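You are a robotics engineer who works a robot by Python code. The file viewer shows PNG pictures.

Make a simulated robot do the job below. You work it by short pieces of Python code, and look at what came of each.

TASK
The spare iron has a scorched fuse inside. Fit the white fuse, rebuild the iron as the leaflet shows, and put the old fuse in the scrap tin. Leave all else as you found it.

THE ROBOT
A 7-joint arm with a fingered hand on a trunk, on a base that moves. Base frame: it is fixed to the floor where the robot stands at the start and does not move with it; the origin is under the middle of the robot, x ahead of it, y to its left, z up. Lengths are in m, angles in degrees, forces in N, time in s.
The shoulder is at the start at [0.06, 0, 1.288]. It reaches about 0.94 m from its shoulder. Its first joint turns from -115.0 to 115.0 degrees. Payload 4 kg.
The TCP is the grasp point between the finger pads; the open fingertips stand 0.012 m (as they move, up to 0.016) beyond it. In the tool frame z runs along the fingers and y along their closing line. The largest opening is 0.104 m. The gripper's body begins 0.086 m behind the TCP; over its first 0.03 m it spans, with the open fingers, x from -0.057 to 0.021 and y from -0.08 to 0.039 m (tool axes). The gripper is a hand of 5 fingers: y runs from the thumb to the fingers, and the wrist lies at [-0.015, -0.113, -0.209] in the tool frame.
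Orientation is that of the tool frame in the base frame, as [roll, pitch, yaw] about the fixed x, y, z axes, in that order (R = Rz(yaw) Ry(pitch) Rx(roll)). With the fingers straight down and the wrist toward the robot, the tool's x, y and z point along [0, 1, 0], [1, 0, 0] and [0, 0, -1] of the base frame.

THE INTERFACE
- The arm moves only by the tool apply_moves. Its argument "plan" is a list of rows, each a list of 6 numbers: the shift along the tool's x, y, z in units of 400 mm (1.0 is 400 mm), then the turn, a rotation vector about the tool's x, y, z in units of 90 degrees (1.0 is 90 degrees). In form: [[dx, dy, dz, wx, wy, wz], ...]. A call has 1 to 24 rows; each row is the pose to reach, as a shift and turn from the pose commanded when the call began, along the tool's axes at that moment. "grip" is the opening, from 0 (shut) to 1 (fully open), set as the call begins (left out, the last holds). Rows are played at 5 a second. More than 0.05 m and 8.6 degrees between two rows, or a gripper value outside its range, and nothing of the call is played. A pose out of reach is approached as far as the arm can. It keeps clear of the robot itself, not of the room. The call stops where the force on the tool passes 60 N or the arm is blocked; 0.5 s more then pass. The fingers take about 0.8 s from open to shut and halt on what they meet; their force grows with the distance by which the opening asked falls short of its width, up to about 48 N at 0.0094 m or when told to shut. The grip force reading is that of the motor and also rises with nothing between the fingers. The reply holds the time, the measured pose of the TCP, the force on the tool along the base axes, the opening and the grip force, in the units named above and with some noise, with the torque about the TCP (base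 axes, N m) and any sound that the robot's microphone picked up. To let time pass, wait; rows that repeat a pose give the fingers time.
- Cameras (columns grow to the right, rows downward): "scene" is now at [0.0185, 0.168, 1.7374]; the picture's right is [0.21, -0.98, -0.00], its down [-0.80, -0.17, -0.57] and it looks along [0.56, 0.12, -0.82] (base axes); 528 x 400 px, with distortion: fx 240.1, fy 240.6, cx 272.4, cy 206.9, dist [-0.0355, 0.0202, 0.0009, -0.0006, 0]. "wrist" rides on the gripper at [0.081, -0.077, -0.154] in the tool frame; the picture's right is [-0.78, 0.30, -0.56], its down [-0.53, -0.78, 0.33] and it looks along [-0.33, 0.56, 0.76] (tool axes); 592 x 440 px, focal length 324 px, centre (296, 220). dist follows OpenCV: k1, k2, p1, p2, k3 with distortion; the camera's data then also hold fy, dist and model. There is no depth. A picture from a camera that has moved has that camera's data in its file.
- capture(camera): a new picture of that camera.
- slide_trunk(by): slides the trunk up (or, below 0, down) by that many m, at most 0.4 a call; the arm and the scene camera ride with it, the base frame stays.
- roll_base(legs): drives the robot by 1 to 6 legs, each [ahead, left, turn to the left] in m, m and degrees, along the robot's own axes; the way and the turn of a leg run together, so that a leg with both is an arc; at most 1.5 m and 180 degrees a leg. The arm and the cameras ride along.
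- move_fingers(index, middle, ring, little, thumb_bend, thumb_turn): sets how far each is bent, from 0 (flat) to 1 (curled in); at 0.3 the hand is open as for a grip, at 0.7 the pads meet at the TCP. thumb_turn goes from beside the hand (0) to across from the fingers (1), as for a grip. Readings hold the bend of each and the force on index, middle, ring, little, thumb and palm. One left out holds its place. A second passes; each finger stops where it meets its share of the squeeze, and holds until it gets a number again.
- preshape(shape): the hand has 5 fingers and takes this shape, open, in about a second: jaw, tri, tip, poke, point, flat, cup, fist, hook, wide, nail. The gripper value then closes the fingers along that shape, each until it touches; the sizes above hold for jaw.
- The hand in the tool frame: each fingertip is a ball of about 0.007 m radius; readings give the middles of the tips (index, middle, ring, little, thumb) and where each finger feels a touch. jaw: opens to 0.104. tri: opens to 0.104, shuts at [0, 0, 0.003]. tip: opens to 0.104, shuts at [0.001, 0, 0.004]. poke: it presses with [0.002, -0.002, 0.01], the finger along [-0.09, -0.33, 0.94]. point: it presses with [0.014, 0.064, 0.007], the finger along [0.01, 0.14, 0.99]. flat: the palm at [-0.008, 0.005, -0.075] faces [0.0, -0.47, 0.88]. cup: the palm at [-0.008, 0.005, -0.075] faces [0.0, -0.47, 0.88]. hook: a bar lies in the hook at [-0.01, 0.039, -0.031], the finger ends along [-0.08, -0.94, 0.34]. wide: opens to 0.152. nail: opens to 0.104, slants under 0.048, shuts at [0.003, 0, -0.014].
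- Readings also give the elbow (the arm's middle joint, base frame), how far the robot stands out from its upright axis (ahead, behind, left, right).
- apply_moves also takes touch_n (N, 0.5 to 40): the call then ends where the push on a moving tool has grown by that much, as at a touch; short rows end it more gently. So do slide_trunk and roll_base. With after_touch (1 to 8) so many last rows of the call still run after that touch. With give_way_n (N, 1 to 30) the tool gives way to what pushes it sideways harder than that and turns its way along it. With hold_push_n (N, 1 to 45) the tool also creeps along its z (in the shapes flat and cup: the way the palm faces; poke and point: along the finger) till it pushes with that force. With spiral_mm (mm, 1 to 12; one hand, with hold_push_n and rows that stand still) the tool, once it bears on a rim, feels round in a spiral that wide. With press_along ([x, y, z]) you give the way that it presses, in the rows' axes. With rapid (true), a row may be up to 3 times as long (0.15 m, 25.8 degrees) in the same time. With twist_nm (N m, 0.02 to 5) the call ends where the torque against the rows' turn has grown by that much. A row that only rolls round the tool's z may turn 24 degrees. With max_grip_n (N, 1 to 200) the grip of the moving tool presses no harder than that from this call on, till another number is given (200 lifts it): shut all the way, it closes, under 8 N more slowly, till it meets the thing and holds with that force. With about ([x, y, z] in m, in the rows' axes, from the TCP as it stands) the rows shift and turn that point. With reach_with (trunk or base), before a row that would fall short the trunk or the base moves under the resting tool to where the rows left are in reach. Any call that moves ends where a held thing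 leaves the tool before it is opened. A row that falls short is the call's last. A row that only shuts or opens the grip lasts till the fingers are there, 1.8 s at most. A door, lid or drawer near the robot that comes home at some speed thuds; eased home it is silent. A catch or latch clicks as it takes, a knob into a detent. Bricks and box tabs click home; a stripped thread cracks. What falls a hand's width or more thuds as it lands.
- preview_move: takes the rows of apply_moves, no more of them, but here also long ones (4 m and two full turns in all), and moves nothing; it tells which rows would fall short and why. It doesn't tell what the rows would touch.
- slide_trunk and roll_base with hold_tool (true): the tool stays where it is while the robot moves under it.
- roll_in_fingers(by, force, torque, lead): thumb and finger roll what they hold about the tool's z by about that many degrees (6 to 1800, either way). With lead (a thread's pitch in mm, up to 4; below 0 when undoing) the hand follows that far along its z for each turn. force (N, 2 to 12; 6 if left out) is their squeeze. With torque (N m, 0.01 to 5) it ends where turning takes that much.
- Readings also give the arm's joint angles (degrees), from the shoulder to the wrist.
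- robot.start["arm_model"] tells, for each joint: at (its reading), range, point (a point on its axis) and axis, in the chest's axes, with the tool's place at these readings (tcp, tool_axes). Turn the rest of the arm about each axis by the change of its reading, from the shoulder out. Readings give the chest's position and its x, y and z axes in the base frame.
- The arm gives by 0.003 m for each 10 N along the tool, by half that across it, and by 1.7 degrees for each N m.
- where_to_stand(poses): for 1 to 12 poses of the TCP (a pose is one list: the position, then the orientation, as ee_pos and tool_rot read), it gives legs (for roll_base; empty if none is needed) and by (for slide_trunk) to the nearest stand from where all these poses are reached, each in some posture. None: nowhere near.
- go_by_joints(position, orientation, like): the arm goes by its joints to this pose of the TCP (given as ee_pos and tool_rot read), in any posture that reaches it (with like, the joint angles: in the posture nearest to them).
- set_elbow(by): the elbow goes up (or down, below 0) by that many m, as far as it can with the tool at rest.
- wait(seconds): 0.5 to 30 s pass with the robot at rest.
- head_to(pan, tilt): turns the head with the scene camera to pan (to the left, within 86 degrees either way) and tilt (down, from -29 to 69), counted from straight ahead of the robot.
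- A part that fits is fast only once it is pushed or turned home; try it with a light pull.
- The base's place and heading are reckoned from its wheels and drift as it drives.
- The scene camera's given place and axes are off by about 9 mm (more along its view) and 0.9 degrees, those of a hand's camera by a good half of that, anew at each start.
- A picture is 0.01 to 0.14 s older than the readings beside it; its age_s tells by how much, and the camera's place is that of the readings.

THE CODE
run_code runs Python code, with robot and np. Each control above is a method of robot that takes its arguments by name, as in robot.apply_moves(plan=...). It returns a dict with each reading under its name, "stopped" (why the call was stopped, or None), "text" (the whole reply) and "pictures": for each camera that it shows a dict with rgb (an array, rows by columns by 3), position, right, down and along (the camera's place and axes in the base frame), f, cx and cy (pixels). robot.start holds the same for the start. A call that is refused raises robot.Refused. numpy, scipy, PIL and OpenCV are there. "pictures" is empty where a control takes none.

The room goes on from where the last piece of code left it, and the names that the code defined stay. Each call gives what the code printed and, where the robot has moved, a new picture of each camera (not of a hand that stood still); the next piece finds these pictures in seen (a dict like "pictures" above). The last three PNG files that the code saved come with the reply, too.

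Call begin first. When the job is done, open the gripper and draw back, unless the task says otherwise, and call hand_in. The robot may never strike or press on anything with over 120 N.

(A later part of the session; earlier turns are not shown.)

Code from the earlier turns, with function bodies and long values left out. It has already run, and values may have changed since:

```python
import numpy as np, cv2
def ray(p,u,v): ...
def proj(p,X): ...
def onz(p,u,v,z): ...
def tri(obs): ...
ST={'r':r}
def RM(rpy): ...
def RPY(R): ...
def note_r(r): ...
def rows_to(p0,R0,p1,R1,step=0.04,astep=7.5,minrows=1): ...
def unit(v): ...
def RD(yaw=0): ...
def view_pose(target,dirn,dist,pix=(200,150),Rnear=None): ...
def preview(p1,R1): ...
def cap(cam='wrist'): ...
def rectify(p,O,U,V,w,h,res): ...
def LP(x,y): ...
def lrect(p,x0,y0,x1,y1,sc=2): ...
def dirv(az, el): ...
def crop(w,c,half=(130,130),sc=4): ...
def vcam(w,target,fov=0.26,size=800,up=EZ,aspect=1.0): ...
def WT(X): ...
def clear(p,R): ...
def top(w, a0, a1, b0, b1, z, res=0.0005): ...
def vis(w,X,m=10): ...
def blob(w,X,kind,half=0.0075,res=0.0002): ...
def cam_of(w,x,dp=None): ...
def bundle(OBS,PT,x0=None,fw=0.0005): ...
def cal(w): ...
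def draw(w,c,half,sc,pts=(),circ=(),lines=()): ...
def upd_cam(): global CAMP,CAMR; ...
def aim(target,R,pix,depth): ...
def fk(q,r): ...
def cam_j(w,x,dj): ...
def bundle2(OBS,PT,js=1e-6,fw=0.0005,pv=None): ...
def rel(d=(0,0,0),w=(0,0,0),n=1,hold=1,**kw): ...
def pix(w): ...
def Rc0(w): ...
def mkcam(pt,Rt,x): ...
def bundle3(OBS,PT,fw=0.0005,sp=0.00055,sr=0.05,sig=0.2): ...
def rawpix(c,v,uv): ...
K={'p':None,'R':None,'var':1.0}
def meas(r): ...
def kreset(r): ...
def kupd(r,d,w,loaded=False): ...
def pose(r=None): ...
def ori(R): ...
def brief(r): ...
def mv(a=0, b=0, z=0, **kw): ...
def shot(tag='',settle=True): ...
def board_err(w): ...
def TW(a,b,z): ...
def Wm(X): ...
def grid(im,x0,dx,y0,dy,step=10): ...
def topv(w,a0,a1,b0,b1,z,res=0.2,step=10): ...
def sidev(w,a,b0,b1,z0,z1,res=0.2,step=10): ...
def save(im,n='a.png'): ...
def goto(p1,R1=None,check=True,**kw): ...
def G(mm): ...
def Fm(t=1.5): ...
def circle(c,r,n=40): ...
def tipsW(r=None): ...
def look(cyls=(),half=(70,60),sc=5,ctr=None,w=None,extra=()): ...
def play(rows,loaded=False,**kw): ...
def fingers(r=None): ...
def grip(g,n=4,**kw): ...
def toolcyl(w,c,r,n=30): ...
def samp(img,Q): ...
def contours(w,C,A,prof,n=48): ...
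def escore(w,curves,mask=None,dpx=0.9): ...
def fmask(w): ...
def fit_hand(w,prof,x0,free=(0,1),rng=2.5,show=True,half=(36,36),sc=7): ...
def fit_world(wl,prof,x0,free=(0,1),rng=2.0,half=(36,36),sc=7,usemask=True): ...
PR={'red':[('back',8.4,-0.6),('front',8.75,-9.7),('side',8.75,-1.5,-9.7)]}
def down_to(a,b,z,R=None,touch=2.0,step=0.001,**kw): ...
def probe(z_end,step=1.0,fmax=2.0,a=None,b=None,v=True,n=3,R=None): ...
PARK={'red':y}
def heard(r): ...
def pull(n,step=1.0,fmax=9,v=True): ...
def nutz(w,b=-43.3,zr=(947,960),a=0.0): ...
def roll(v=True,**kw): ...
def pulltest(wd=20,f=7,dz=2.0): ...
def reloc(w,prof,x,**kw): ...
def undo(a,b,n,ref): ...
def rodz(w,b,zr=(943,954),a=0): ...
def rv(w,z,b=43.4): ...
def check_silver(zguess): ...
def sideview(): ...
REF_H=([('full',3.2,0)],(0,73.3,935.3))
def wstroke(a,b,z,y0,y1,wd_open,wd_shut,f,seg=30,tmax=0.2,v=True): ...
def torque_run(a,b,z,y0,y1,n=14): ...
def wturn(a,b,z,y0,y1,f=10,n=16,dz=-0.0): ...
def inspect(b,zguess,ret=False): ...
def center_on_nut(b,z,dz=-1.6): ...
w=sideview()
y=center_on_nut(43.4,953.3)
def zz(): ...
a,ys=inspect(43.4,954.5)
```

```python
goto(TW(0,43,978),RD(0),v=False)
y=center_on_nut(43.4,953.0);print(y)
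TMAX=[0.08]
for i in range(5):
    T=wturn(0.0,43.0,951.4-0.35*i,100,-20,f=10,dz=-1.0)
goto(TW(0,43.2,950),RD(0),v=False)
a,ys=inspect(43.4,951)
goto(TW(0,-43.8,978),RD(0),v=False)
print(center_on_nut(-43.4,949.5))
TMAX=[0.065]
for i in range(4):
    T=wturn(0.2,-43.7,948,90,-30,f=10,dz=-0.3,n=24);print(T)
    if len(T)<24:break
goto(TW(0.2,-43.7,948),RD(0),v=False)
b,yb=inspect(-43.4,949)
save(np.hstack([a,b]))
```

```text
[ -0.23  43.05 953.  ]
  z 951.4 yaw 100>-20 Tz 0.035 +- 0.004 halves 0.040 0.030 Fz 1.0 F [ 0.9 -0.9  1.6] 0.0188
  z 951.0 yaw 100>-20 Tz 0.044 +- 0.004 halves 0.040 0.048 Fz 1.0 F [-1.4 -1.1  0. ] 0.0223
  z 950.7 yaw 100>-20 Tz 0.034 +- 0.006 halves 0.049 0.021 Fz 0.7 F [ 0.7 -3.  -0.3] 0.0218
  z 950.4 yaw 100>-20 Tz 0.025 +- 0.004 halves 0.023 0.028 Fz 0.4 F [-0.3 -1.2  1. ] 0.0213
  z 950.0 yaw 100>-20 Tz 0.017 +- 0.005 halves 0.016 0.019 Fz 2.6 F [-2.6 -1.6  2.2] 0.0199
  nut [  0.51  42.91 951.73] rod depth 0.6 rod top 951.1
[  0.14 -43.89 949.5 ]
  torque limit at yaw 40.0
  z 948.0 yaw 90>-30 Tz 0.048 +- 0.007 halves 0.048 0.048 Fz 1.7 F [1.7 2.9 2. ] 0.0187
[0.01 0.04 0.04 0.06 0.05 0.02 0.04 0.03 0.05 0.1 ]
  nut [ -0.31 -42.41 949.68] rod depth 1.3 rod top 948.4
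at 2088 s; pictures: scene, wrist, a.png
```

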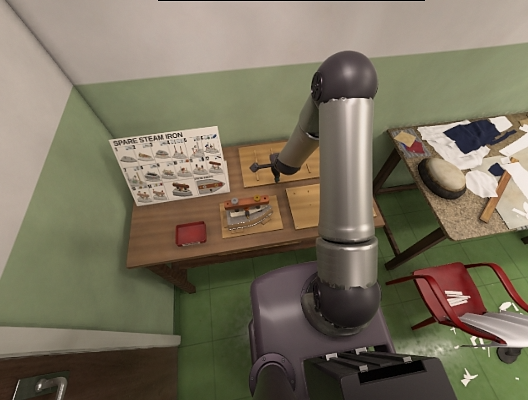

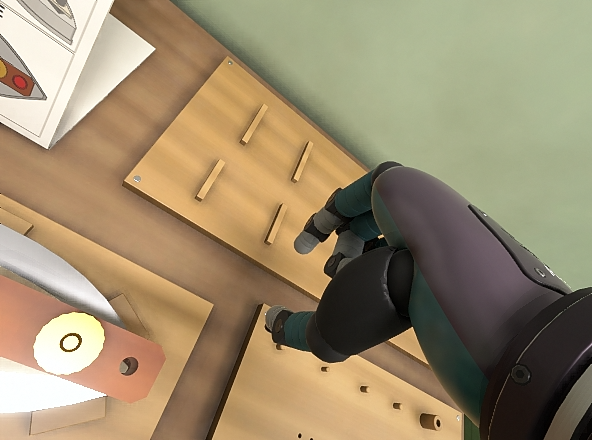

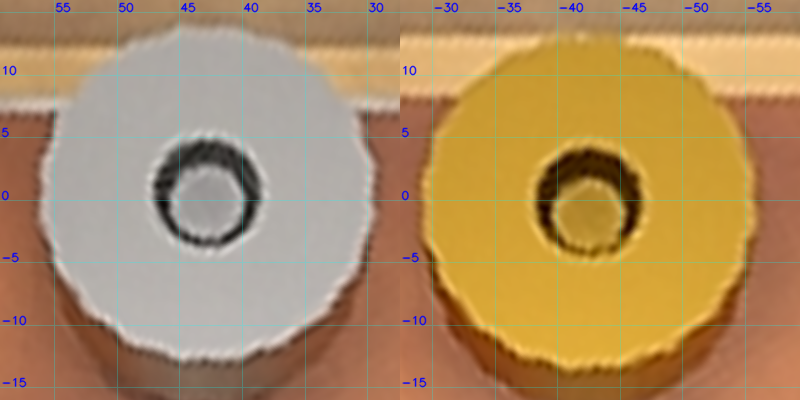

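```python
def wturn(a,b,z,y0,y1,f=10,n=16,dz=-0.0,m=4,op=True):
    grip(G(36),n=3);goto(TW(a,b,z),RD(y0),v=False,astep=8)
    grip(G(18),n=6,max_grip_n=f)
    T=[];Fz=[]
    for k,yw in enumerate(np.linspace(y0,y1,n+1)[1:]):
        r=goto(TW(a,b,z+dz*min(1,(k+1)/3)),RD(yw),v=False,astep=8.2,check=False,hold=0,loaded=True);T.append(r['wrist_torque'][2]);Fz.append(r['contact_force'][2])
        if heard(r): print('  ',yw,heard(r))
        if len(T)>=2 and abs(np.sum(T[-m:]))/m>TMAX[0]: print('  torque limit at yaw',yw);break
    T=np.array(T);print('  z %.1f yaw %d>%d Tz'%(z,y0,y1),np.array([T[i:i+4].mean() for i in range(0,len(T),4)]).round(3),'Fz %.1f'%np.mean(Fz),'F',np.round(r['contact_force'],1),r['grip_width'])
    if op: grip(G(36),n=3)
    return T
goto(TW(0,-43.8,978),RD(0),v=False)
y=center_on_nut(-43.4,949.5);print(y)
TMAX=[0.075]
for i in range(3):
    T=wturn(0.3,-43.4,947.8,80,-20,f=10,dz=-0.1,n=24)
    if len(T)<24:break
goto(TW(0.2,-43.7,948),RD(0),v=False)
b,yb=inspect(-43.4,949)
w=sideview()
save(np.hstack([b,sidev(w,0,-100,100,880,960,0.2)]))
```

```text
[ -0.18 -44.49 949.5 ]
  torque limit at yaw 71.66666666666667
  z 947.8 yaw 80>-20 Tz [-0.815] Fz -0.2 F [ 6.4 -2.5  0.2] 0.0374
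stop stopped in row 8: the held thing left the tool; the commanded pose is now the measured one | cmd [ -0.3 -45.1 947.5] meas [ -0.3 -45.1 947.5] [34.7  -0.15  0.36] | F [ 0.2 -0.3 -0.2] T [0.0, 0.0, 0.0] | w 0.0351 g 0.1 [0.0, 0.1, 0.0, 0.0, 0.0, 0.1] ['stopped in row 8: the held thing left the tool; the commanded pose is now the measured one']
Traceback (most recent call last):
  File "code75", line 19, in <module>
    goto(TW(0.2,-43.7,948),RD(0),v=False)
    ~~~~^^^^^^^^^^^^^^^^^^^^^^^^^^^^^^^^^
  File "code28", line 8, in goto
    return _goto(p1,R1,**kw)
  File "code23", line 59, in goto
    r=play(rows,loaded,**kw)
  File "code30", line 8, in play
    brief(r);raise RuntimeError('stopped')
             ^^^^^^^^^^^^^^^^^^^^^^^^^^^^^
RuntimeError: stopped
at 2103 s; pictures: scene, wrist
```

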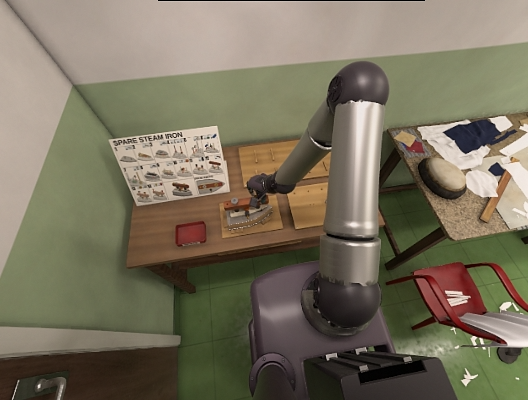

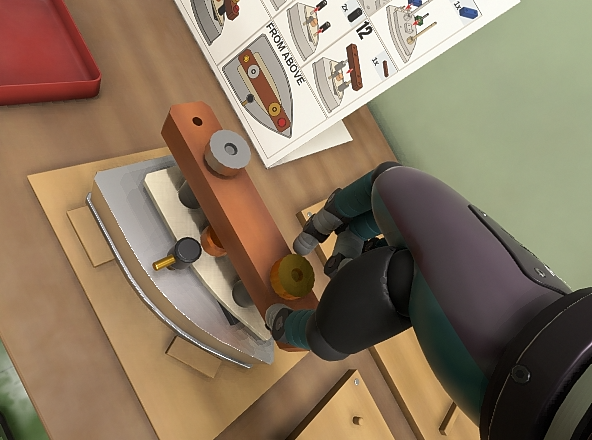

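```python
mv(z=25,step=0.005,v=False);goto(TW(0,-43.8,978),RD(0),v=False);w=shot()
print('yellow hole',fit_world(w,*REF_H,usemask=False)[0],'brass',fit_world(w,PR['nut'],(0,-43.4,949.5))[0],'silver',fit_world(w,PR['nut'],(0,43.4,951.7),usemask=False)[0],'valve',fit_world(w,[('full',7.5,0)],(-32.8,3.5,900.6),usemask=False)[0])
TMAX=[0.075]
goto(TW(0.2,-43.7,968),RD(60),v=False);down_to(0.2,-43.7,949.4,RD(60),touch=3,step=0.004,v=False)
for i in range(3):
    T=wturn(0.2,-43.7,949.4,60,-30,f=10,dz=0,n=24)
    if len(T)<24:break
goto(TW(0.2,-43.7,950),RD(0),v=False)
b,yb=inspect(-43.4,949)
w=sideview()
save(np.hstack([b,sidev(w,0,-100,100,880,960,0.2)]))
```

```text
yellow hole [ -2.12  72.32 935.3 ] brass [  0.1  -44.85 949.5 ] silver [ -0.75  41.88 951.7 ] valve [-31.65   1.44 900.6 ]
  z 949.4 yaw 60>-30 Tz [0.017 0.01  0.042 0.027 0.038 0.025] Fz -0.2 F [-0.9  1.9  0.2] 0.0239
  z 949.4 yaw 60>-30 Tz [0.032 0.045 0.025 0.022 0.03  0.025] Fz 0.3 F [-0.8  0.4 -0.1] 0.0206
  torque limit at yaw 15.0
  z 949.4 yaw 60>-30 Tz [0.042 0.035 0.078] Fz -0.6 F [ 2.5  3.1 -0.4] 0.0216
  nut [  0.66 -43.61 949.17] rod depth 0.6 rod top 948.6
at 2190 s; pictures: scene, wrist, a.png
```

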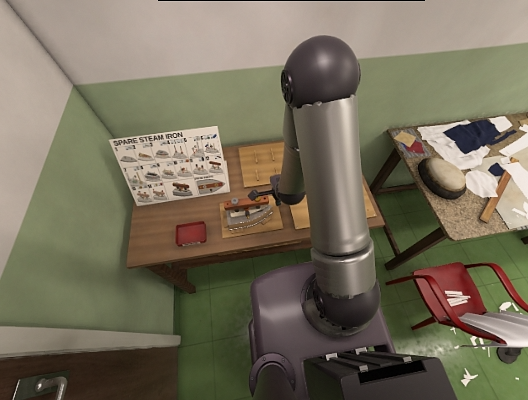

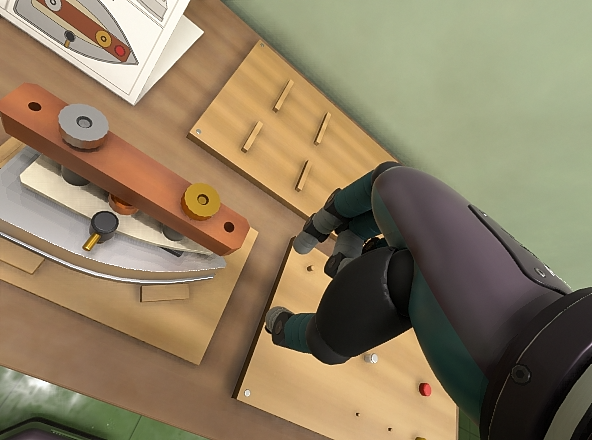

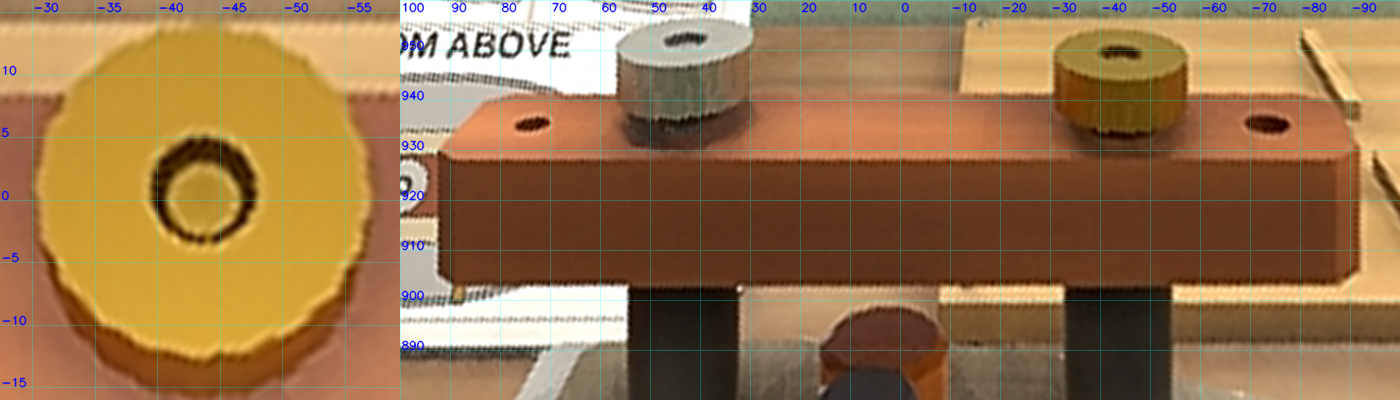

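```python
goto(TW(0,43,978),RD(0),v=False)
y=center_on_nut(43.4,951.8);print(y)
TMAX=[0.3]
for i in range(5):
    T=wturn(-0.2,42.9,950.4+0.35*i,-20,80,f=14,dz=0.3,n=20)
goto(TW(0,43.2,952),RD(0),v=False)
a,ys=inspect(43.4,953.5)
save(a)
```

```text
[ -1.07  43.02 951.8 ]
  z 950.4 yaw -20>80 Tz [-0.012 -0.028 -0.032 -0.008 -0.01 ] Fz -0.0 F [3.3 2.9 0.5] 0.0209
  z 950.8 yaw -20>80 Tz [-0.018 -0.022 -0.02  -0.025 -0.018] Fz 0.1 F [ 2.8  0.3 -0.6] 0.0223
  z 951.1 yaw -20>80 Tz [-0.05  -0.025 -0.023 -0.038 -0.025] Fz 0.2 F [1.1 0.8 0.2] 0.0217
  z 951.4 yaw -20>80 Tz [-0.015 -0.085 -0.108 -0.125 -0.138] Fz 0.2 F [ 0.4  0.5 -0.1] 0.0208
  z 951.8 yaw -20>80 Tz [-0.078 -0.11  -0.085 -0.078 -0.132] Fz 0.1 F [0.8 1.4 0.5] 0.0189
  nut [  0.81  42.79 953.19] rod depth 0.7 rod top 952.5
at 2326 s; pictures: scene, wrist, a.png
```

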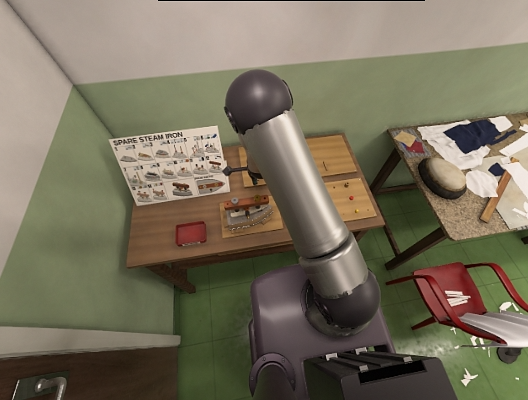

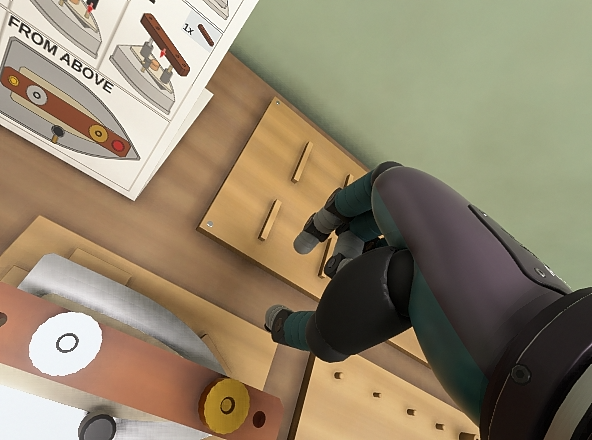

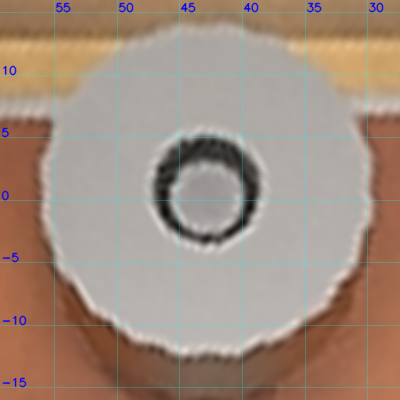

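```python
goto(TW(0,43,978),RD(0),v=False)
y=center_on_nut(43.4,953.2);print(y)
for i in range(4):
    T=wturn(-0.1,42.9,951.6+0.3*i,-20,80,f=16,dz=0.3,n=20)
goto(TW(0,43.2,953),RD(0),v=False)
a,ys=inspect(43.4,954)
save(a)
```

```text
[ -1.03  43.58 953.2 ]
  z 951.6 yaw -20>80 Tz [-0.11  -0.152 -0.158 -0.035 -0.07 ] Fz 0.1 F [5.7 1.6 0.3] 0.0199
  z 951.9 yaw -20>80 Tz [-0.103 -0.16  -0.185 -0.188 -0.195] Fz -0.7 F [ 2.6  1.7 -2.4] 0.0218
  z 952.2 yaw -20>80 Tz [-0.152 -0.175  0.012  0.005 -0.032] Fz 1.2 F [1.8 1.2 0.7] 0.0213
  z 952.5 yaw -20>80 Tz [-0.018 -0.03  -0.048 -0.025 -0.012] Fz -2.2 F [-0.1 -0.2 -1.1] 0.0205
  nut [  0.95  42.81 953.86] rod depth 1.1 rod top 952.8
at 2444 s; pictures: scene, wrist, a.png
```

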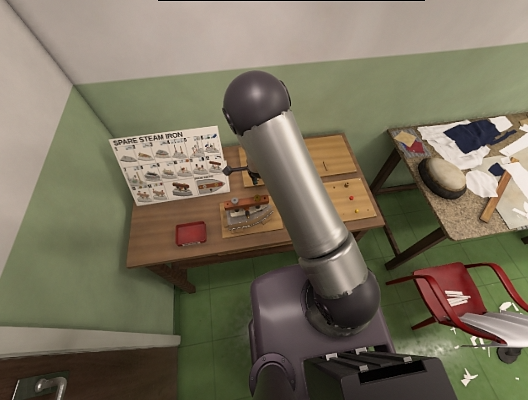

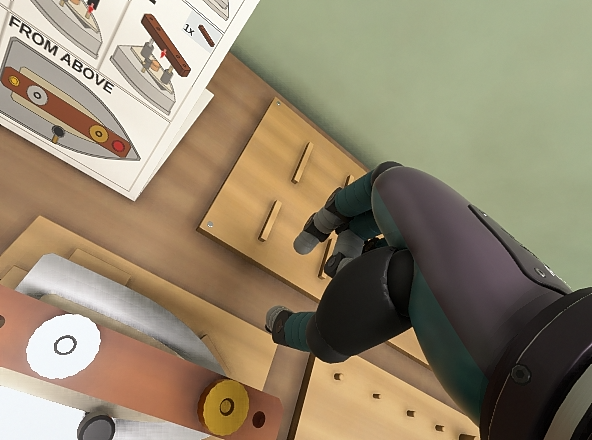

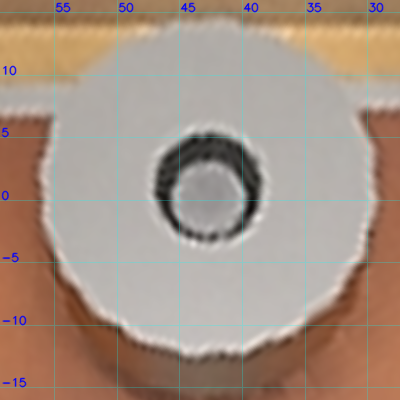

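```python
def center_on_nut(b,z,dz=-1.6):
    goto(TW(0,b-0.4,970),RD(0),step=0.006,v=False);w=shot()
    y,_=fit_world(w,PR['nut'],(0,b,z),rng=3)
    aa=0.85*y[0]+0.2;bb=0.7*y[1]+0.3*b-0.45
    down_to(aa,bb,z+dz,RD(0),touch=3,step=0.004,v=False);return y
goto(TW(0,43,978),RD(0),v=False)
y=center_on_nut(43.4,954);print(y)
for i in range(2):
    r=roll(by=-330,force=7)
    mv(z=1.2,v=False)
a,ys=inspect(43.4,956)
save(a)
```

```text
[ -1.32  42.6  954.  ]
stop None | cmd [ -1.   42.3 952.2] meas [ -1.1  42.1 951.7] [ 0.14  0.   -0.24] | F [ 0.1 -0.   0.2] T [0.01, 0.0, 0.0] | w 0.0316 g 0.1 [0.1, 0.1, 0.0, 0.0, 0.0, 0.1] ['fingers rolled: -331.0', 'strokes: 10']
stop None | cmd [ -1.   42.4 953.5] meas [ -1.3  42.5 953.6] [ 0.08 -0.   -0.19] | F [ 0.6  0.  -0.2] T [0.0, 0.03, 0.0] | w 0.0296 g 0.2 [0.0, 0.0, 0.0, 0.1, 0.0, 0.0] ['fingers rolled: -330.0', 'strokes: 10']
  nut [  0.96  42.87 956.91] rod depth 4.1 rod top 952.8
at 2501 s; pictures: scene, wrist, a.png
```

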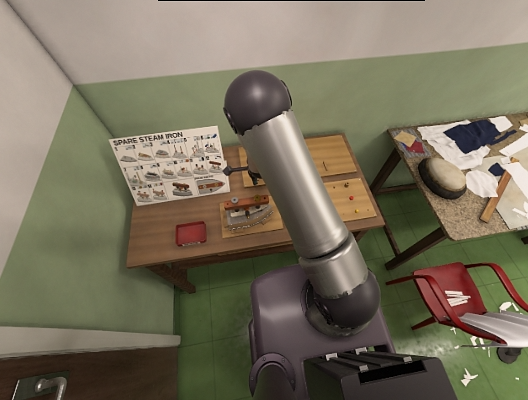

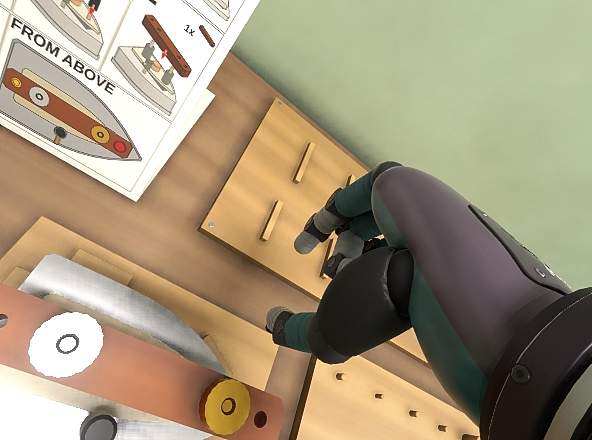

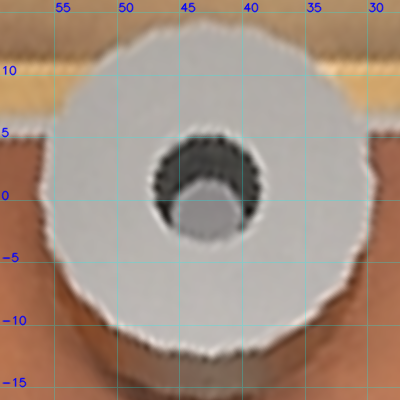

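```python
goto(TW(0,43,978),RD(0),v=False)
y=center_on_nut(43.4,956.9);print(y)
for i in range(4):
    r=roll(by=-300,force=7)
    mv(z=1.0 if i<2 else 0,v=False)
    if i>0:
        if pulltest(): break
        mv(z=-2,v=False,loaded=True);grip(G(32),n=4)
else: print('not free')
w=shot();x,b=fit_hand(w,PR['nut'],(0,0,-2,0,0),free=(0,1,3,4));print(x);fingers()
save(b)
```

```text
[ -1.64  43.12 956.9 ]
stop None | cmd [ -1.2  42.6 955.2] meas [ -1.4  42.4 954.9] [ 0.12 -0.19 -0.17] | F [ 1.5 -0.2  0.1] T [0.03, 0.04, 0.02] | w 0.0282 g 0.1 [0.0, 0.1, 0.0, 0.1, 0.0, 0.1] ['fingers rolled: -300.0', 'strokes: 9']
stop None | cmd [ -1.2  42.5 956.5] meas [ -1.   42.2 957.7] [ 0.08 -0.14 -0.27] | F [1.1 0.  0.1] T [-0.01, -0.01, 0.01] | w 0.0331 g 0.0 [0.0, 0.0, 0.0, 0.0, 0.0, 0.0] ['fingers rolled: -299.0', 'strokes: 8']
  pull test z 959.7 0.0213 [0.84 0.37 0.25] [ 0.18  0.73 -0.61] [] []
[ 1.37 -1.57 -2.    3.29  1.91]
  tips [[0.3, 17.0, 3.6], [-8.0, -2.3, -58.5], [0.3, -18.0, 3.1]] w 0.0213 g 6.5 [5.7, 0.0, 0.1, 0.0, 5.5, 0.0] ['touch: [[0.0001, 0.012, 0.004], -, -, -, [0.0001, -0.0124, 0.0025]]']
at 2552 s; pictures: scene, wrist, a.png
```

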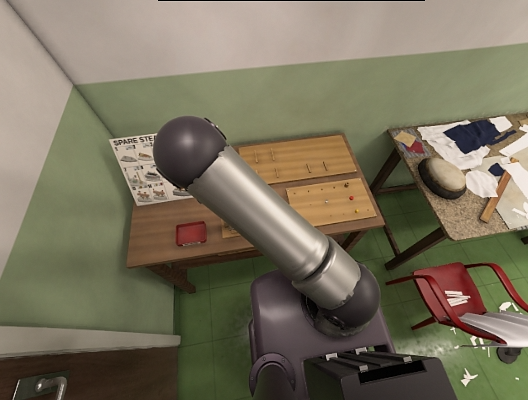

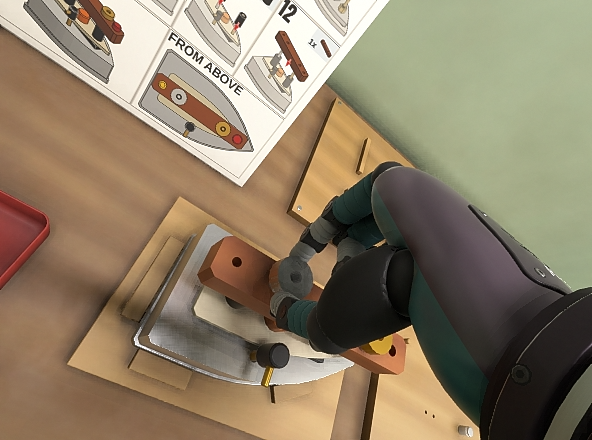

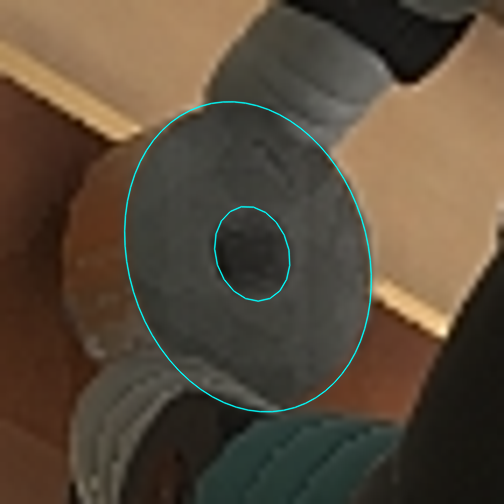

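```python
pull(5,1.5,3);mv(z=20,step=0.004,v=False)
print(ST['r']['joint angles'],ST['r']['elbow'])
goto(TW(-50,-295,985),RD(0),v=False);print(ST['r']['joint angles'],ST['r']['elbow'])
goto(TW(-50,-295,831),RD(0),v=False)
probe(824,1.0,1.0,-50,-295);fingers()
mv(z=0.5,v=False,loaded=True);r=grip(G(36),n=5);print(heard(r));mv(z=22,step=0.005,v=False);w1=shot()
y,a=fit_world(w1,PR['nut'],(-50,-295,826.3),rng=3);print(y);PARK['sil']=y
print(ST['r']['joint angles'],ST['r']['elbow'])
```

```text
pull 961.2:(0.4,0.4,-0.6)w21.4 962.7:(0.4,0.6,-1.0)w21.4 964.2:(0.1,0.5,-0.4)w21.4 965.7:(0.1,-0.1,-0.2)w21.4 967.2:(-0.1,-0.1,-0.4)w21.4
[-51.3, 51.3, -23.9, 113.3, 19.4, -12.5, 19.4] [0.4791, 0.3762, 1.515]
[14.2, 47.1, -14.6, 124.0, -44.1, -34.9, 24.6] [0.4901, 0.0896, 1.5312]
  force 830.0:(0.3,-0.2,-0.4) 828.8:(-0.3,-0.3,-0.2) 827.7:(-0.4,-0.3,-0.4) 826.5:(-0.1,-0.3,-0.5) 825.6:(-0.1,0.0,0.4) 824.8:(-0.7,-0.0,2.8)
  tips [[0.0, 15.7, 2.7], [-8.0, -2.3, -58.5], [-0.5, -18.6, 2.9]] w 0.0219 g 7.2 [6.0, 0.0, 0.1, 0.0, 6.9, 0.1] ['touch: [[0.001, 0.0121, 0.003], -, -, -, [0.0, -0.013, 0.0029]]']
[]
[ -50.55 -294.54  826.3 ]
[12.6, 73.4, -14.6, 111.7, -30.3, -47.2, 16.2] [0.5588, 0.0613, 1.3966]
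at 2580 s; pictures: scene, wrist
```

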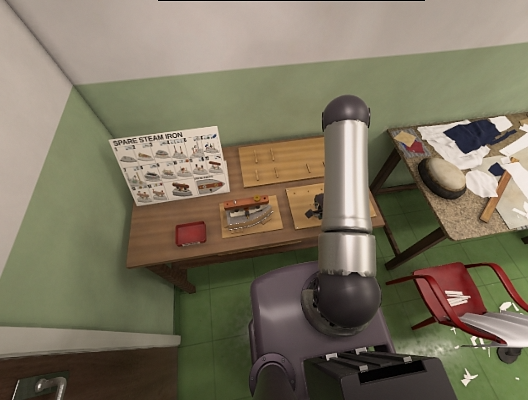

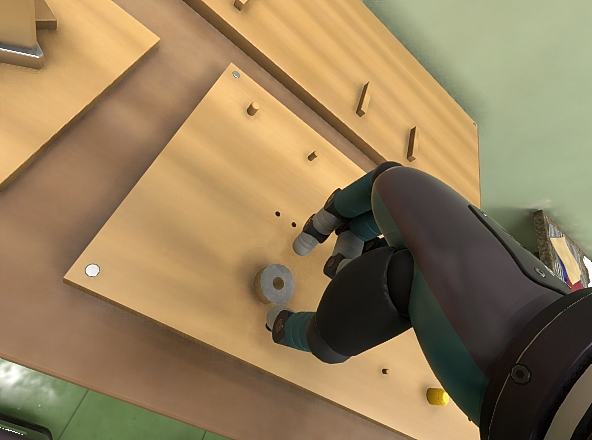

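```python
def repost(a=-20,b=-200,z=1060):
    goto(TW(a,b,z),RD(0),v=False)
    r=robot.go_by_joints(position=[float(x) for x in TW(a,b,z)],orientation=[float(x) for x in RPY(RD(0))],like=[55,62,55,122,25,-25,-75]);kreset(r);print(r['stopped'],r['joint angles'],r['elbow'],Wm(K['p']))
repost()
goto(TW(0,-43.8,990),RD(0),v=False)
y=center_on_nut(-43.4,949,dz=0.4);print(y)
c=WT(K['p'])*1000
for i in range(3):
    T=wturn(c[0],c[1],949.5+0.3*i,-30,90,f=14,dz=0.2,n=24)
goto(TW(c[0],c[1],951),RD(0),v=False)
b,yb=inspect(-43.4,950.5)
save(b)
```

```text
None [49.8, 41.6, 46.3, 127.3, 44.2, -22.4, -69.6] [0.3608, 0.0021, 1.5566] [ -19.6 -199.6 1059.9]
[ -0.48 -43.35 949.  ]
  z 949.5 yaw -30>90 Tz [-0.08  -0.162 -0.098 -0.105 -0.138 -0.072] Fz -0.0 F [-1.3 -1.8  0.4] 0.0224
  z 949.8 yaw -30>90 Tz [-0.04  -0.035 -0.045 -0.032 -0.06  -0.038] Fz 1.1 F [-1.  -4.1  1.3] 0.0214
  z 950.1 yaw -30>90 Tz [-0.01  -0.005 -0.01  -0.017 -0.022 -0.018] Fz -0.3 F [ 0.3  0.3 -1.2] 0.0216
  nut [  0.43 -43.41 949.52] rod depth 1.1 rod top 948.4
at 2679 s; pictures: scene, wrist, a.png
```

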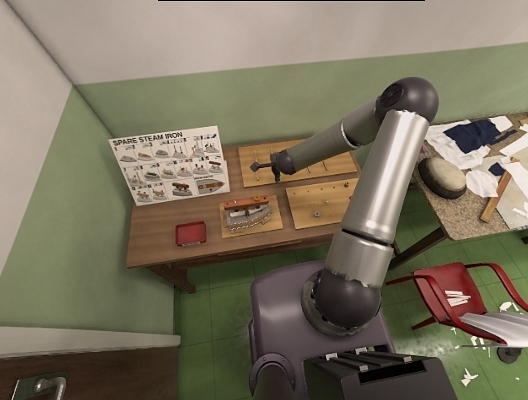

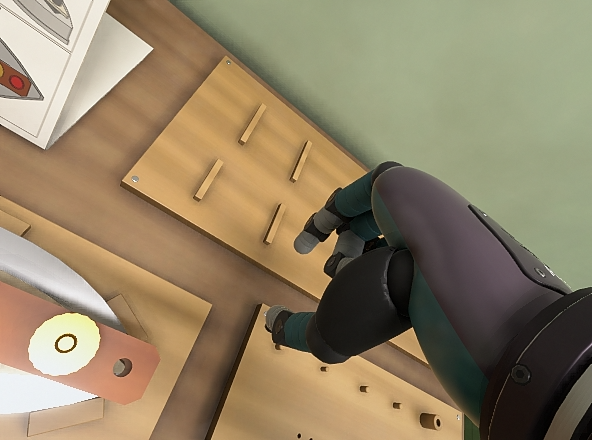

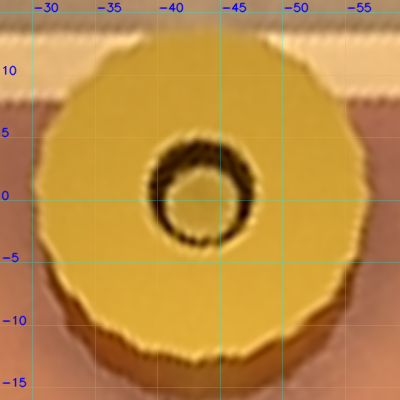

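```python
goto(TW(0,-43.8,980),RD(0),v=False)
y=center_on_nut(-43.4,950.4);print(y)
r=roll(by=-330,force=7)
b,yb=inspect(-43.4,951)
w=sideview()
save(np.hstack([b,sidev(w,0,-100,100,880,960,0.2)]))
```

```text
[ -0.08 -43.46 950.4 ]
stop None | cmd [  0.  -43.9 948.8] meas [ -0.4 -43.9 948.8] [-0.2  -0.04 -0.09] | F [ 1.2 -0.4  0.2] T [-0.01, 0.03, -0.01] | w 0.0303 g 0.0 [0.1, 0.0, 0.0, 0.0, 0.0, 0.1] ['fingers rolled: -328.0', 'strokes: 9']
  nut [ -0.33 -43.33 951.  ] rod depth 0.6 rod top 950.4
at 2716 s; pictures: scene, wrist, a.png
```

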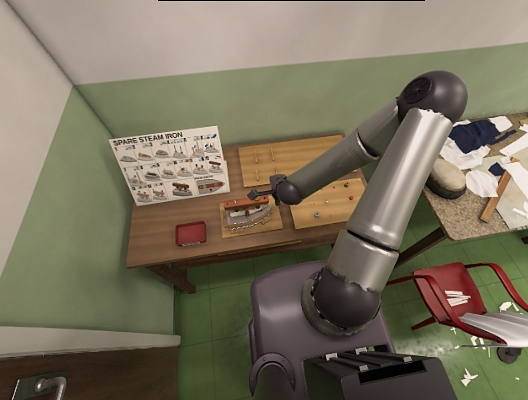

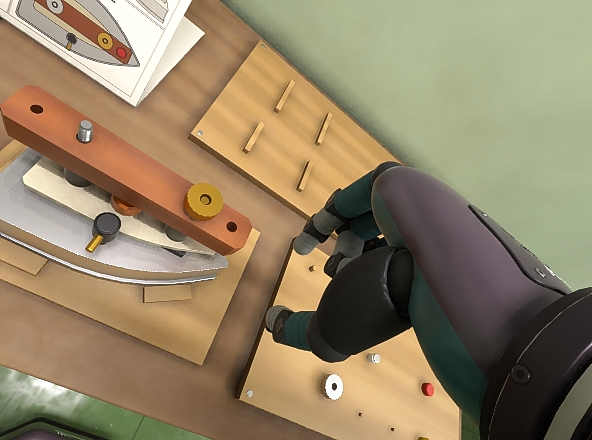

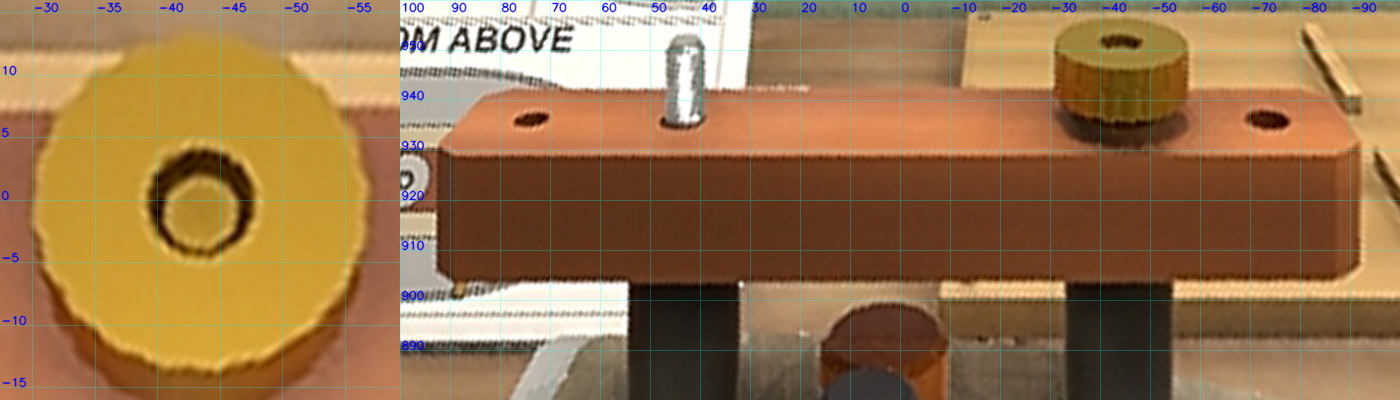

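```python
def rod_center(b,z):
    goto(TW(0,b-0.4,966),RD(0),step=0.006,v=False);w=shot()
    h,_=fit_world(w,[('full',3.2,0)] if b>0 else [('full',4.25,0)],(0,73.3,935.4) if b>0 else (0,-73,935.4),rng=3,usemask=False)
    y,im=fit_world(w,PR['rod'],(h[0],h[1]-29.8 if b>0 else h[1]+29.8,z),rng=2);return y,h,im
def rod_side(b):
    w=sideview();return sidev(w,0,b-30,b+35,925,960,0.1,step=5)
goto(TW(0,43,985),RD(0),v=False);grip(G(16),n=4)
y,h,im=rod_center(43.4,951.9);print(y,h)
down_to(y[0]+0.2,y[1]-0.5,949.2,RD(0),touch=3,step=0.004,v=False)
for i in range(4):
    r=roll(by=540,force=8,torque=0.05)
    grip(G(14),n=3);w=shot();d=reloc(w,*REF_H);print('   ',d.round(1),rodz(w,43.4))
mv(z=25,step=0.005,v=False)
save(rod_side(43.4))
```

```text
[ -0.54  43.78 951.9 ] [ -1.17  73.72 935.4 ]
stop the grip shut on nothing | cmd [ -0.2  42.9 949.2] meas [  0.1  42.2 949.2] [-0.12 -0.06  0.17] | F [ 0.5 -0.3  0.4] T [-0.03, 0.01, -0.01] | w 0.0075 g 7.9 [4.5, 0.1, 0.1, 0.1, 4.4, 0.0] ['touch: [[-0.0001, 0.0023, 0.0039], -, -, -, [0.0015, -0.0036, 0.0024]]', 'fingers rolled: 0.0', 'strokes: 0', 'stopped: the grip shut on nothing']
    [ 0.9 -0.4] [951.6  -0.5]
stop the twist at the wrist rose to the torque asked for | cmd [ -9.   53.3 953.5] meas [ -9.   53.3 953.5] [21.85 -0.49  0.58] | F [-0.4  2.  -0.2] T [0.02, -0.02, 0.02] | w 0.0219 g 0.2 [0.1, 0.0, 0.1, 0.0, 0.0, 0.0] ['fingers rolled: 170.0', 'strokes: 2', 'stopped: the twist at the wrist rose to the torque asked for']
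    [2.1 0.4] [953.3   -0.25]
stop thumb and finger are shut, and hold nothing between them | cmd [ -9.   53.3 953.5] meas [ -8.6  53.3 953.9] [21.83 -0.48  0.57] | F [ 0.1  0.  -0.1] T [0.02, -0.01, 0.0] | w 0.0002 g 7.5 [0.1, 0.1, 0.0, 0.1, 0.1, 0.1] ['fingers rolled: 0.0', 'strokes: 0', 'stopped: thumb and finger are shut, and hold nothing between them']
    [2.1 0.4] [953.3   -0.25]
stop thumb and finger are shut, and hold nothing between them | cmd [ -9.   53.3 953.5] meas [ -8.6  53.3 953.8] [21.84 -0.48  0.57] | F [ 0.1 -0.  -0. ] T [-0.02, 0.01, -0.01] | w 0.0001 g 8.1 [0.0, 0.0, 0.1, 0.1, 0.0, 0.0] ['fingers rolled: 0.0', 'strokes: 0', 'stopped: thumb and finger are shut, and hold nothing between them']
    [2.1 0.4] [953.3   -0.25]
at 2770 s; pictures: scene, wrist, a.png
```

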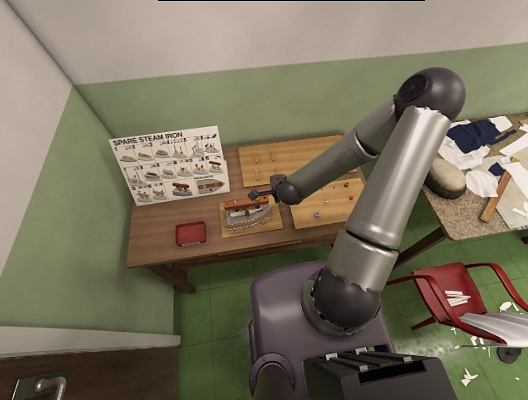

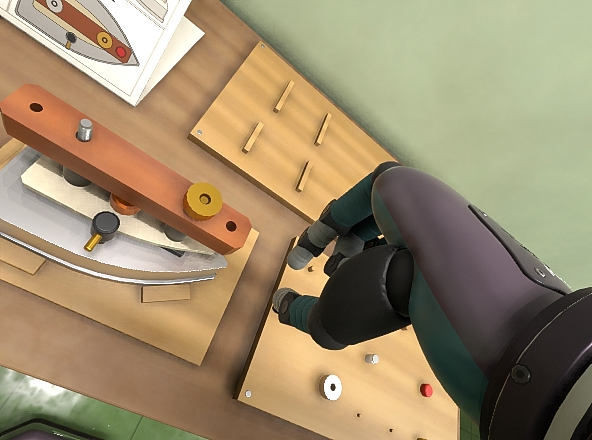

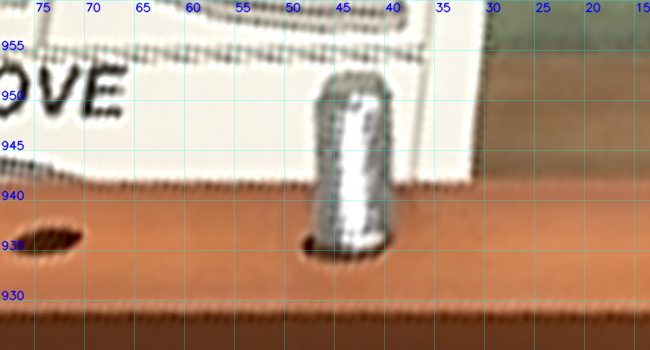

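```python
goto(TW(0,43,985),RD(0),v=False);grip(G(16),n=4)
y,h,im=rod_center(43.4,951.9);print(y,h)
ca,cb=y[0]+0.2,y[1]-0.5
down_to(ca,cb,949.0,RD(0),touch=3,step=0.004,v=False)
for f in (5,5,6,7):
    r=roll(by=720,force=f)
    grip(G(15),n=3);w=shot();d=reloc(w,*REF_H);print('   ',d.round(1),rodz(w,43.4))
    if np.linalg.norm(K['p']-TW(ca,cb,949))>0.002: break
mv(z=25,step=0.005,v=False)
save(rod_side(43.4))
```

```text
[ -1.    43.77 951.9 ] [ -1.69  73.68 935.4 ]
stop it turns too hard, or the strokes slip, at about 0.03 N m | cmd [ -0.7  43.2 949.2] meas [ -0.5  42.6 948.3] [-0.15 -0.02  0.03] | F [1.2 0.5 1.1] T [-0.03, -0.01, 0.02] | w 0.016 g 0.0 [1.3, 0.0, 0.1, 0.0, 0.0, 0.0] ['touch: [[0.0036, 0.0146, 0.0125], -, -, -, -]', 'fingers rolled: 145.0', 'strokes: 2', 'stopped: it turns too hard, or the strokes slip, at about 0.03 N m']
    [-0.1 -0.1] [952.1  -0.5]
stop it turns too hard, or the strokes slip, at about 0.07 N m | cmd [ -0.7  43.2 949.2] meas [ -0.8  42.2 949.3] [-0.2  -0.02  0.12] | F [ 1.1 -0.5  2.5] T [0.01, -0.05, 0.0] | w 0.0075 g 0.2 [1.9, 0.1, 0.0, 0.0, 0.0, 0.0] ['touch: [[0.0047, 0.0131, 0.0126], -, -, -, -]', 'fingers rolled: 92.0', 'strokes: 2', 'stopped: it turns too hard, or the strokes slip, at about 0.07 N m']
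    [0.6 0.9] [950.3   0.5]
stop it turns too hard, or the strokes slip, at about 0.04 N m | cmd [ -0.7  43.2 949.2] meas [ -0.7  42.3 948.8] [-0.12 -0.03  0.08] | F [-0.3 -0.1  0.4] T [0.01, 0.01, -0.02] | w 0.0196 g 0.0 [0.0, 0.1, 0.0, 0.0, 0.1, 0.1] ['fingers rolled: 175.0', 'strokes: 3', 'stopped: it turns too hard, or the strokes slip, at about 0.04 N m']
    [ 0.1 -0. ] [951.6  -0.5]
stop it turns too hard, or the strokes slip, at about 0.04 N m | cmd [ -0.7  43.2 949.2] meas [ -0.2  43.  949.7] [-0.19  0.09  0.02] | F [0.  0.2 0.7] T [0.03, -0.06, 0.03] | w 0.0141 g 0.0 [1.7, 0.0, 0.1, 0.0, 0.0, 0.0] ['touch: [[0.0035, 0.0145, 0.0117], -, -, -, -]', 'fingers rolled: 118.0', 'strokes: 2', 'stopped: it turns too hard, or the strokes slip, at about 0.04 N m']
    [-0.2  0.1] [950.8   -0.25]
at 2819 s; pictures: scene, wrist, a.png
```

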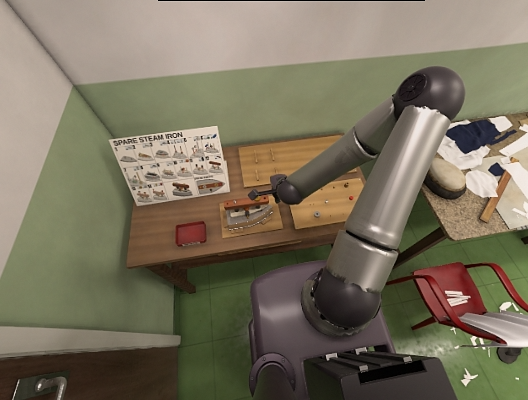

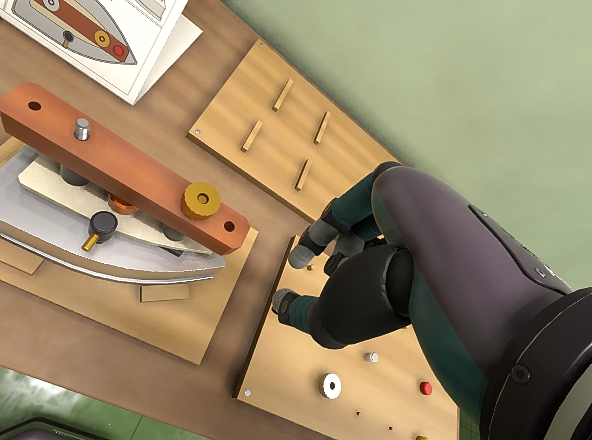

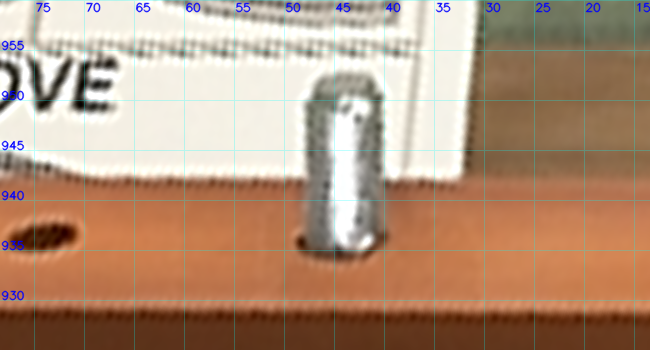

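```python
goto(TW(0,-43.8,985),RD(0),v=False);grip(G(38),n=3)
y=center_on_nut(-43.4,951.6);print(y)
r=roll(by=-300,force=7)
ca,cb=0.85*y[0]+0.1,y[1]-0.2
grip(G(36),n=3);goto(TW(ca,cb,952),RD(0),v=False);goto(TW(ca,cb,952),RD(60),v=False)
grip(G(27),n=4)
why,log=probe(946,0.7,4.0,ca,cb,R=RD(60));fingers()
r=grip(G(17),n=6,max_grip_n=12);print(Fm());fingers()
why,log=probe(940,0.7,14.0,ca,cb,R=RD(60));fingers()
save(look([],half=(50,45),sc=5))
```

```text
[ -0.2  -43.43 951.6 ]
stop None | cmd [ -0.1 -43.7 949.9] meas [ -0.6 -43.7 949.7] [ 0.2  -0.11 -0.18] | F [ 0.4 -0.  -0.1] T [0.02, 0.03, -0.05] | w 0.0331 g 0.1 [0.0, 0.1, 0.0, 0.0, 0.1, 0.0] ['fingers rolled: -300.0', 'strokes: 9']
  force 951.7:(-0.4,-1.0,0.5) 950.9:(-0.2,-0.6,0.6) 950.2:(-0.5,-0.7,0.8) 949.5:(-0.5,-1.2,1.1) 948.8:(-0.7,-1.3,1.2) 948.1:(-1.0,-1.5,1.4) 947.4:(-0.7,-1.2,4.0) 946.7:(-1.4,-1.7,7.0)
  tips [[0.5, 18.8, 4.4], [-8.4, -3.5, -50.1], [0.1, -20.4, 2.5]] w 0.023 g 0.7 [2.0, 0.0, 0.0, 0.0, 6.0, 0.0] ['touch: [[0.0026, 0.0201, 0.012], -, -, -, [0.0021, -0.0199, 0.0101]]']
[-1.14 -1.77  4.11]
  tips [[0.4, 16.9, 2.7], [-8.0, -2.1, -58.9], [0.3, -18.0, 3.0]] w 0.0221 g 11.8 [10.9, 0.1, 0.0, 0.0, 14.1, 0.1] ['touch: [[0.0002, 0.0139, 0.004], -, -, -, [-0.0003, -0.0137, 0.0047]]']
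  force 946.0:(-1.0,-1.8,4.6) 945.3:(-1.2,-2.2,7.0) 944.6:(-1.4,-0.7,9.7) 943.9:(-1.5,-1.7,11.9) 943.2:(-1.9,-2.4,12.1) 942.5:(-1.6,-1.2,14.1)
  tips [[0.1, 16.6, 2.6], [-8.0, -2.1, -58.9], [0.3, -18.0, 3.0]] w 0.0219 g 12.4 [14.8, 0.0, 0.0, 0.0, 20.2, 0.0] ['touch: [[0.0008, 0.0143, 0.006], -, -, -, [0.0002, -0.0157, 0.0075]]']
at 2877 s; pictures: scene, wrist, a.png
```

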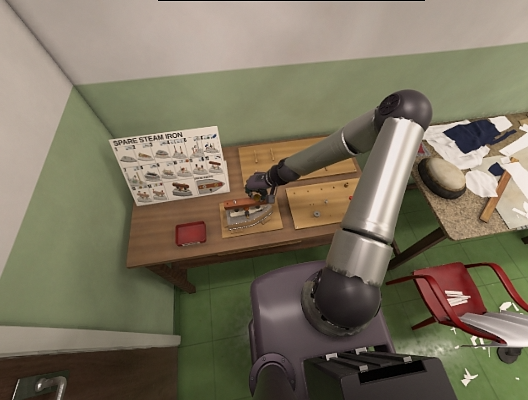

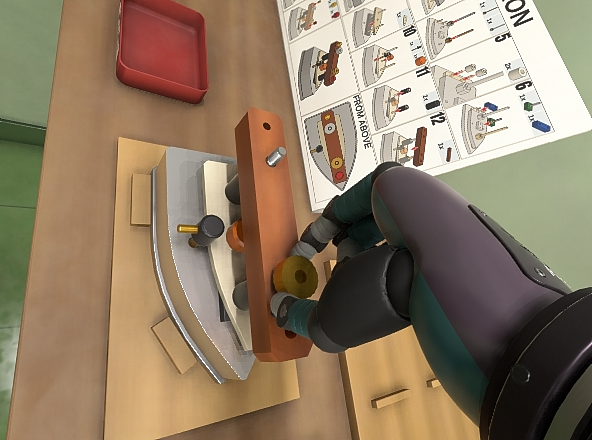

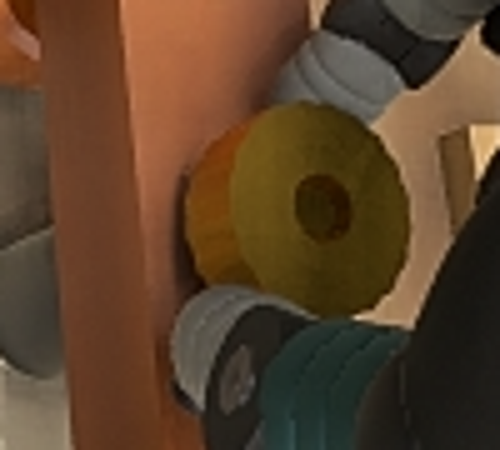

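```python
def press_stroke(ca,cb,zp,y0=60,y1=124,first=False):
    if not first:
        grip(G(31),n=3);goto(TW(ca,cb,951),RD(y0),v=False);grip(G(27),n=3)
        goto(TW(ca,cb,946.5),RD(y0),v=False,step=0.001,loaded=True);grip(G(17),n=6,max_grip_n=12)
    goto(TW(ca,cb,zp),RD(y0),v=False,step=0.001,loaded=True)
    log=[]
    for yw in np.linspace(y0,y1,17)[1:]:
        r=goto(TW(ca,cb,zp),RD(yw),v=False,check=False,hold=0,loaded=True);log.append((r['wrist_torque'][2],*r['contact_force']))
        if heard(r):print(heard(r))
        if abs(log[-1][0])>0.7 or np.hypot(*log[-1][1:3])>14: print('limit');break
    log=np.array(log);print('Tz',log[:,0],'Fz',log[::3,3],'Fxy',np.hypot(log[:,1],log[:,2]).max().round(1));fingers()
    goto(TW(ca,cb,947.5),None,v=False,step=0.001,loaded=True);grip(G(31),n=3);goto(TW(ca,cb,951),None,v=False,step=0.002)
press_stroke(ca,cb,940.5,first=True)
press_stroke(ca,cb,940.5);press_stroke(ca,cb,940.5)
goto(TW(ca,cb,953),RD(0),v=False)
b,yb=inspect(-43.4,953)
save(b)
```

```text
Tz [-0.09 -0.14 -0.11 -0.13 -0.13 -0.15 -0.12 -0.13 -0.12 -0.15 -0.09 -0.11 -0.13 -0.11 -0.14 -0.1 ] Fz [18.2 18.2 18.3 18.7 17.7 15.4] Fxy 3.4
  tips [[0.0, 17.2, 3.4], [-8.0, -2.1, -58.9], [3.7, -17.4, 2.3]] w 0.023 g 11.7 [15.9, 0.1, 0.1, 0.1, 21.0, 0.0] ['touch: [[0.0018, 0.0153, 0.0055], -, -, -, [0.0017, -0.0152, 0.0056]]']
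Tz [-0.05 -0.1  -0.03 -0.05 -0.11 -0.07 -0.11 -0.11 -0.13 -0.1  -0.14 -0.09 -0.13 -0.11 -0.12 -0.11] Fz [17.7 17.1 13.6 16.7 16.1 15.8] Fxy 2.2
  tips [[0.4, 17.5, 2.8], [-7.6, -3.0, -59.6], [5.2, -17.0, 3.0]] w 0.0234 g 12.3 [16.3, 0.0, 0.0, 0.0, 19.4, 0.0] ['touch: [[0.0022, 0.0146, 0.0062], -, -, -, [0.0042, -0.0156, 0.0064]]']
Tz [-0.04 -0.11 -0.12 -0.18 -0.13 -0.08 -0.11 -0.07 -0.11 -0.16 -0.14 -0.09 -0.09 -0.11 -0.12 -0.08] Fz [19.1 15.  16.3 16.2 15.3 15.6] Fxy 3.1
  tips [[-0.4, 16.7, 3.6], [-9.1, -2.1, -58.1], [3.5, -17.5, 1.3]] w 0.0224 g 12.1 [17.8, 0.0, 0.1, 0.0, 17.6, 0.0] ['touch: [[0.0006, 0.0143, 0.0057], -, -, -, [0.0064, -0.0162, 0.0058]]']
  nut [  0.35 -42.27 952.44] rod depth 0.7 rod top 951.7
at 2954 s; pictures: scene, wrist, a.png
```

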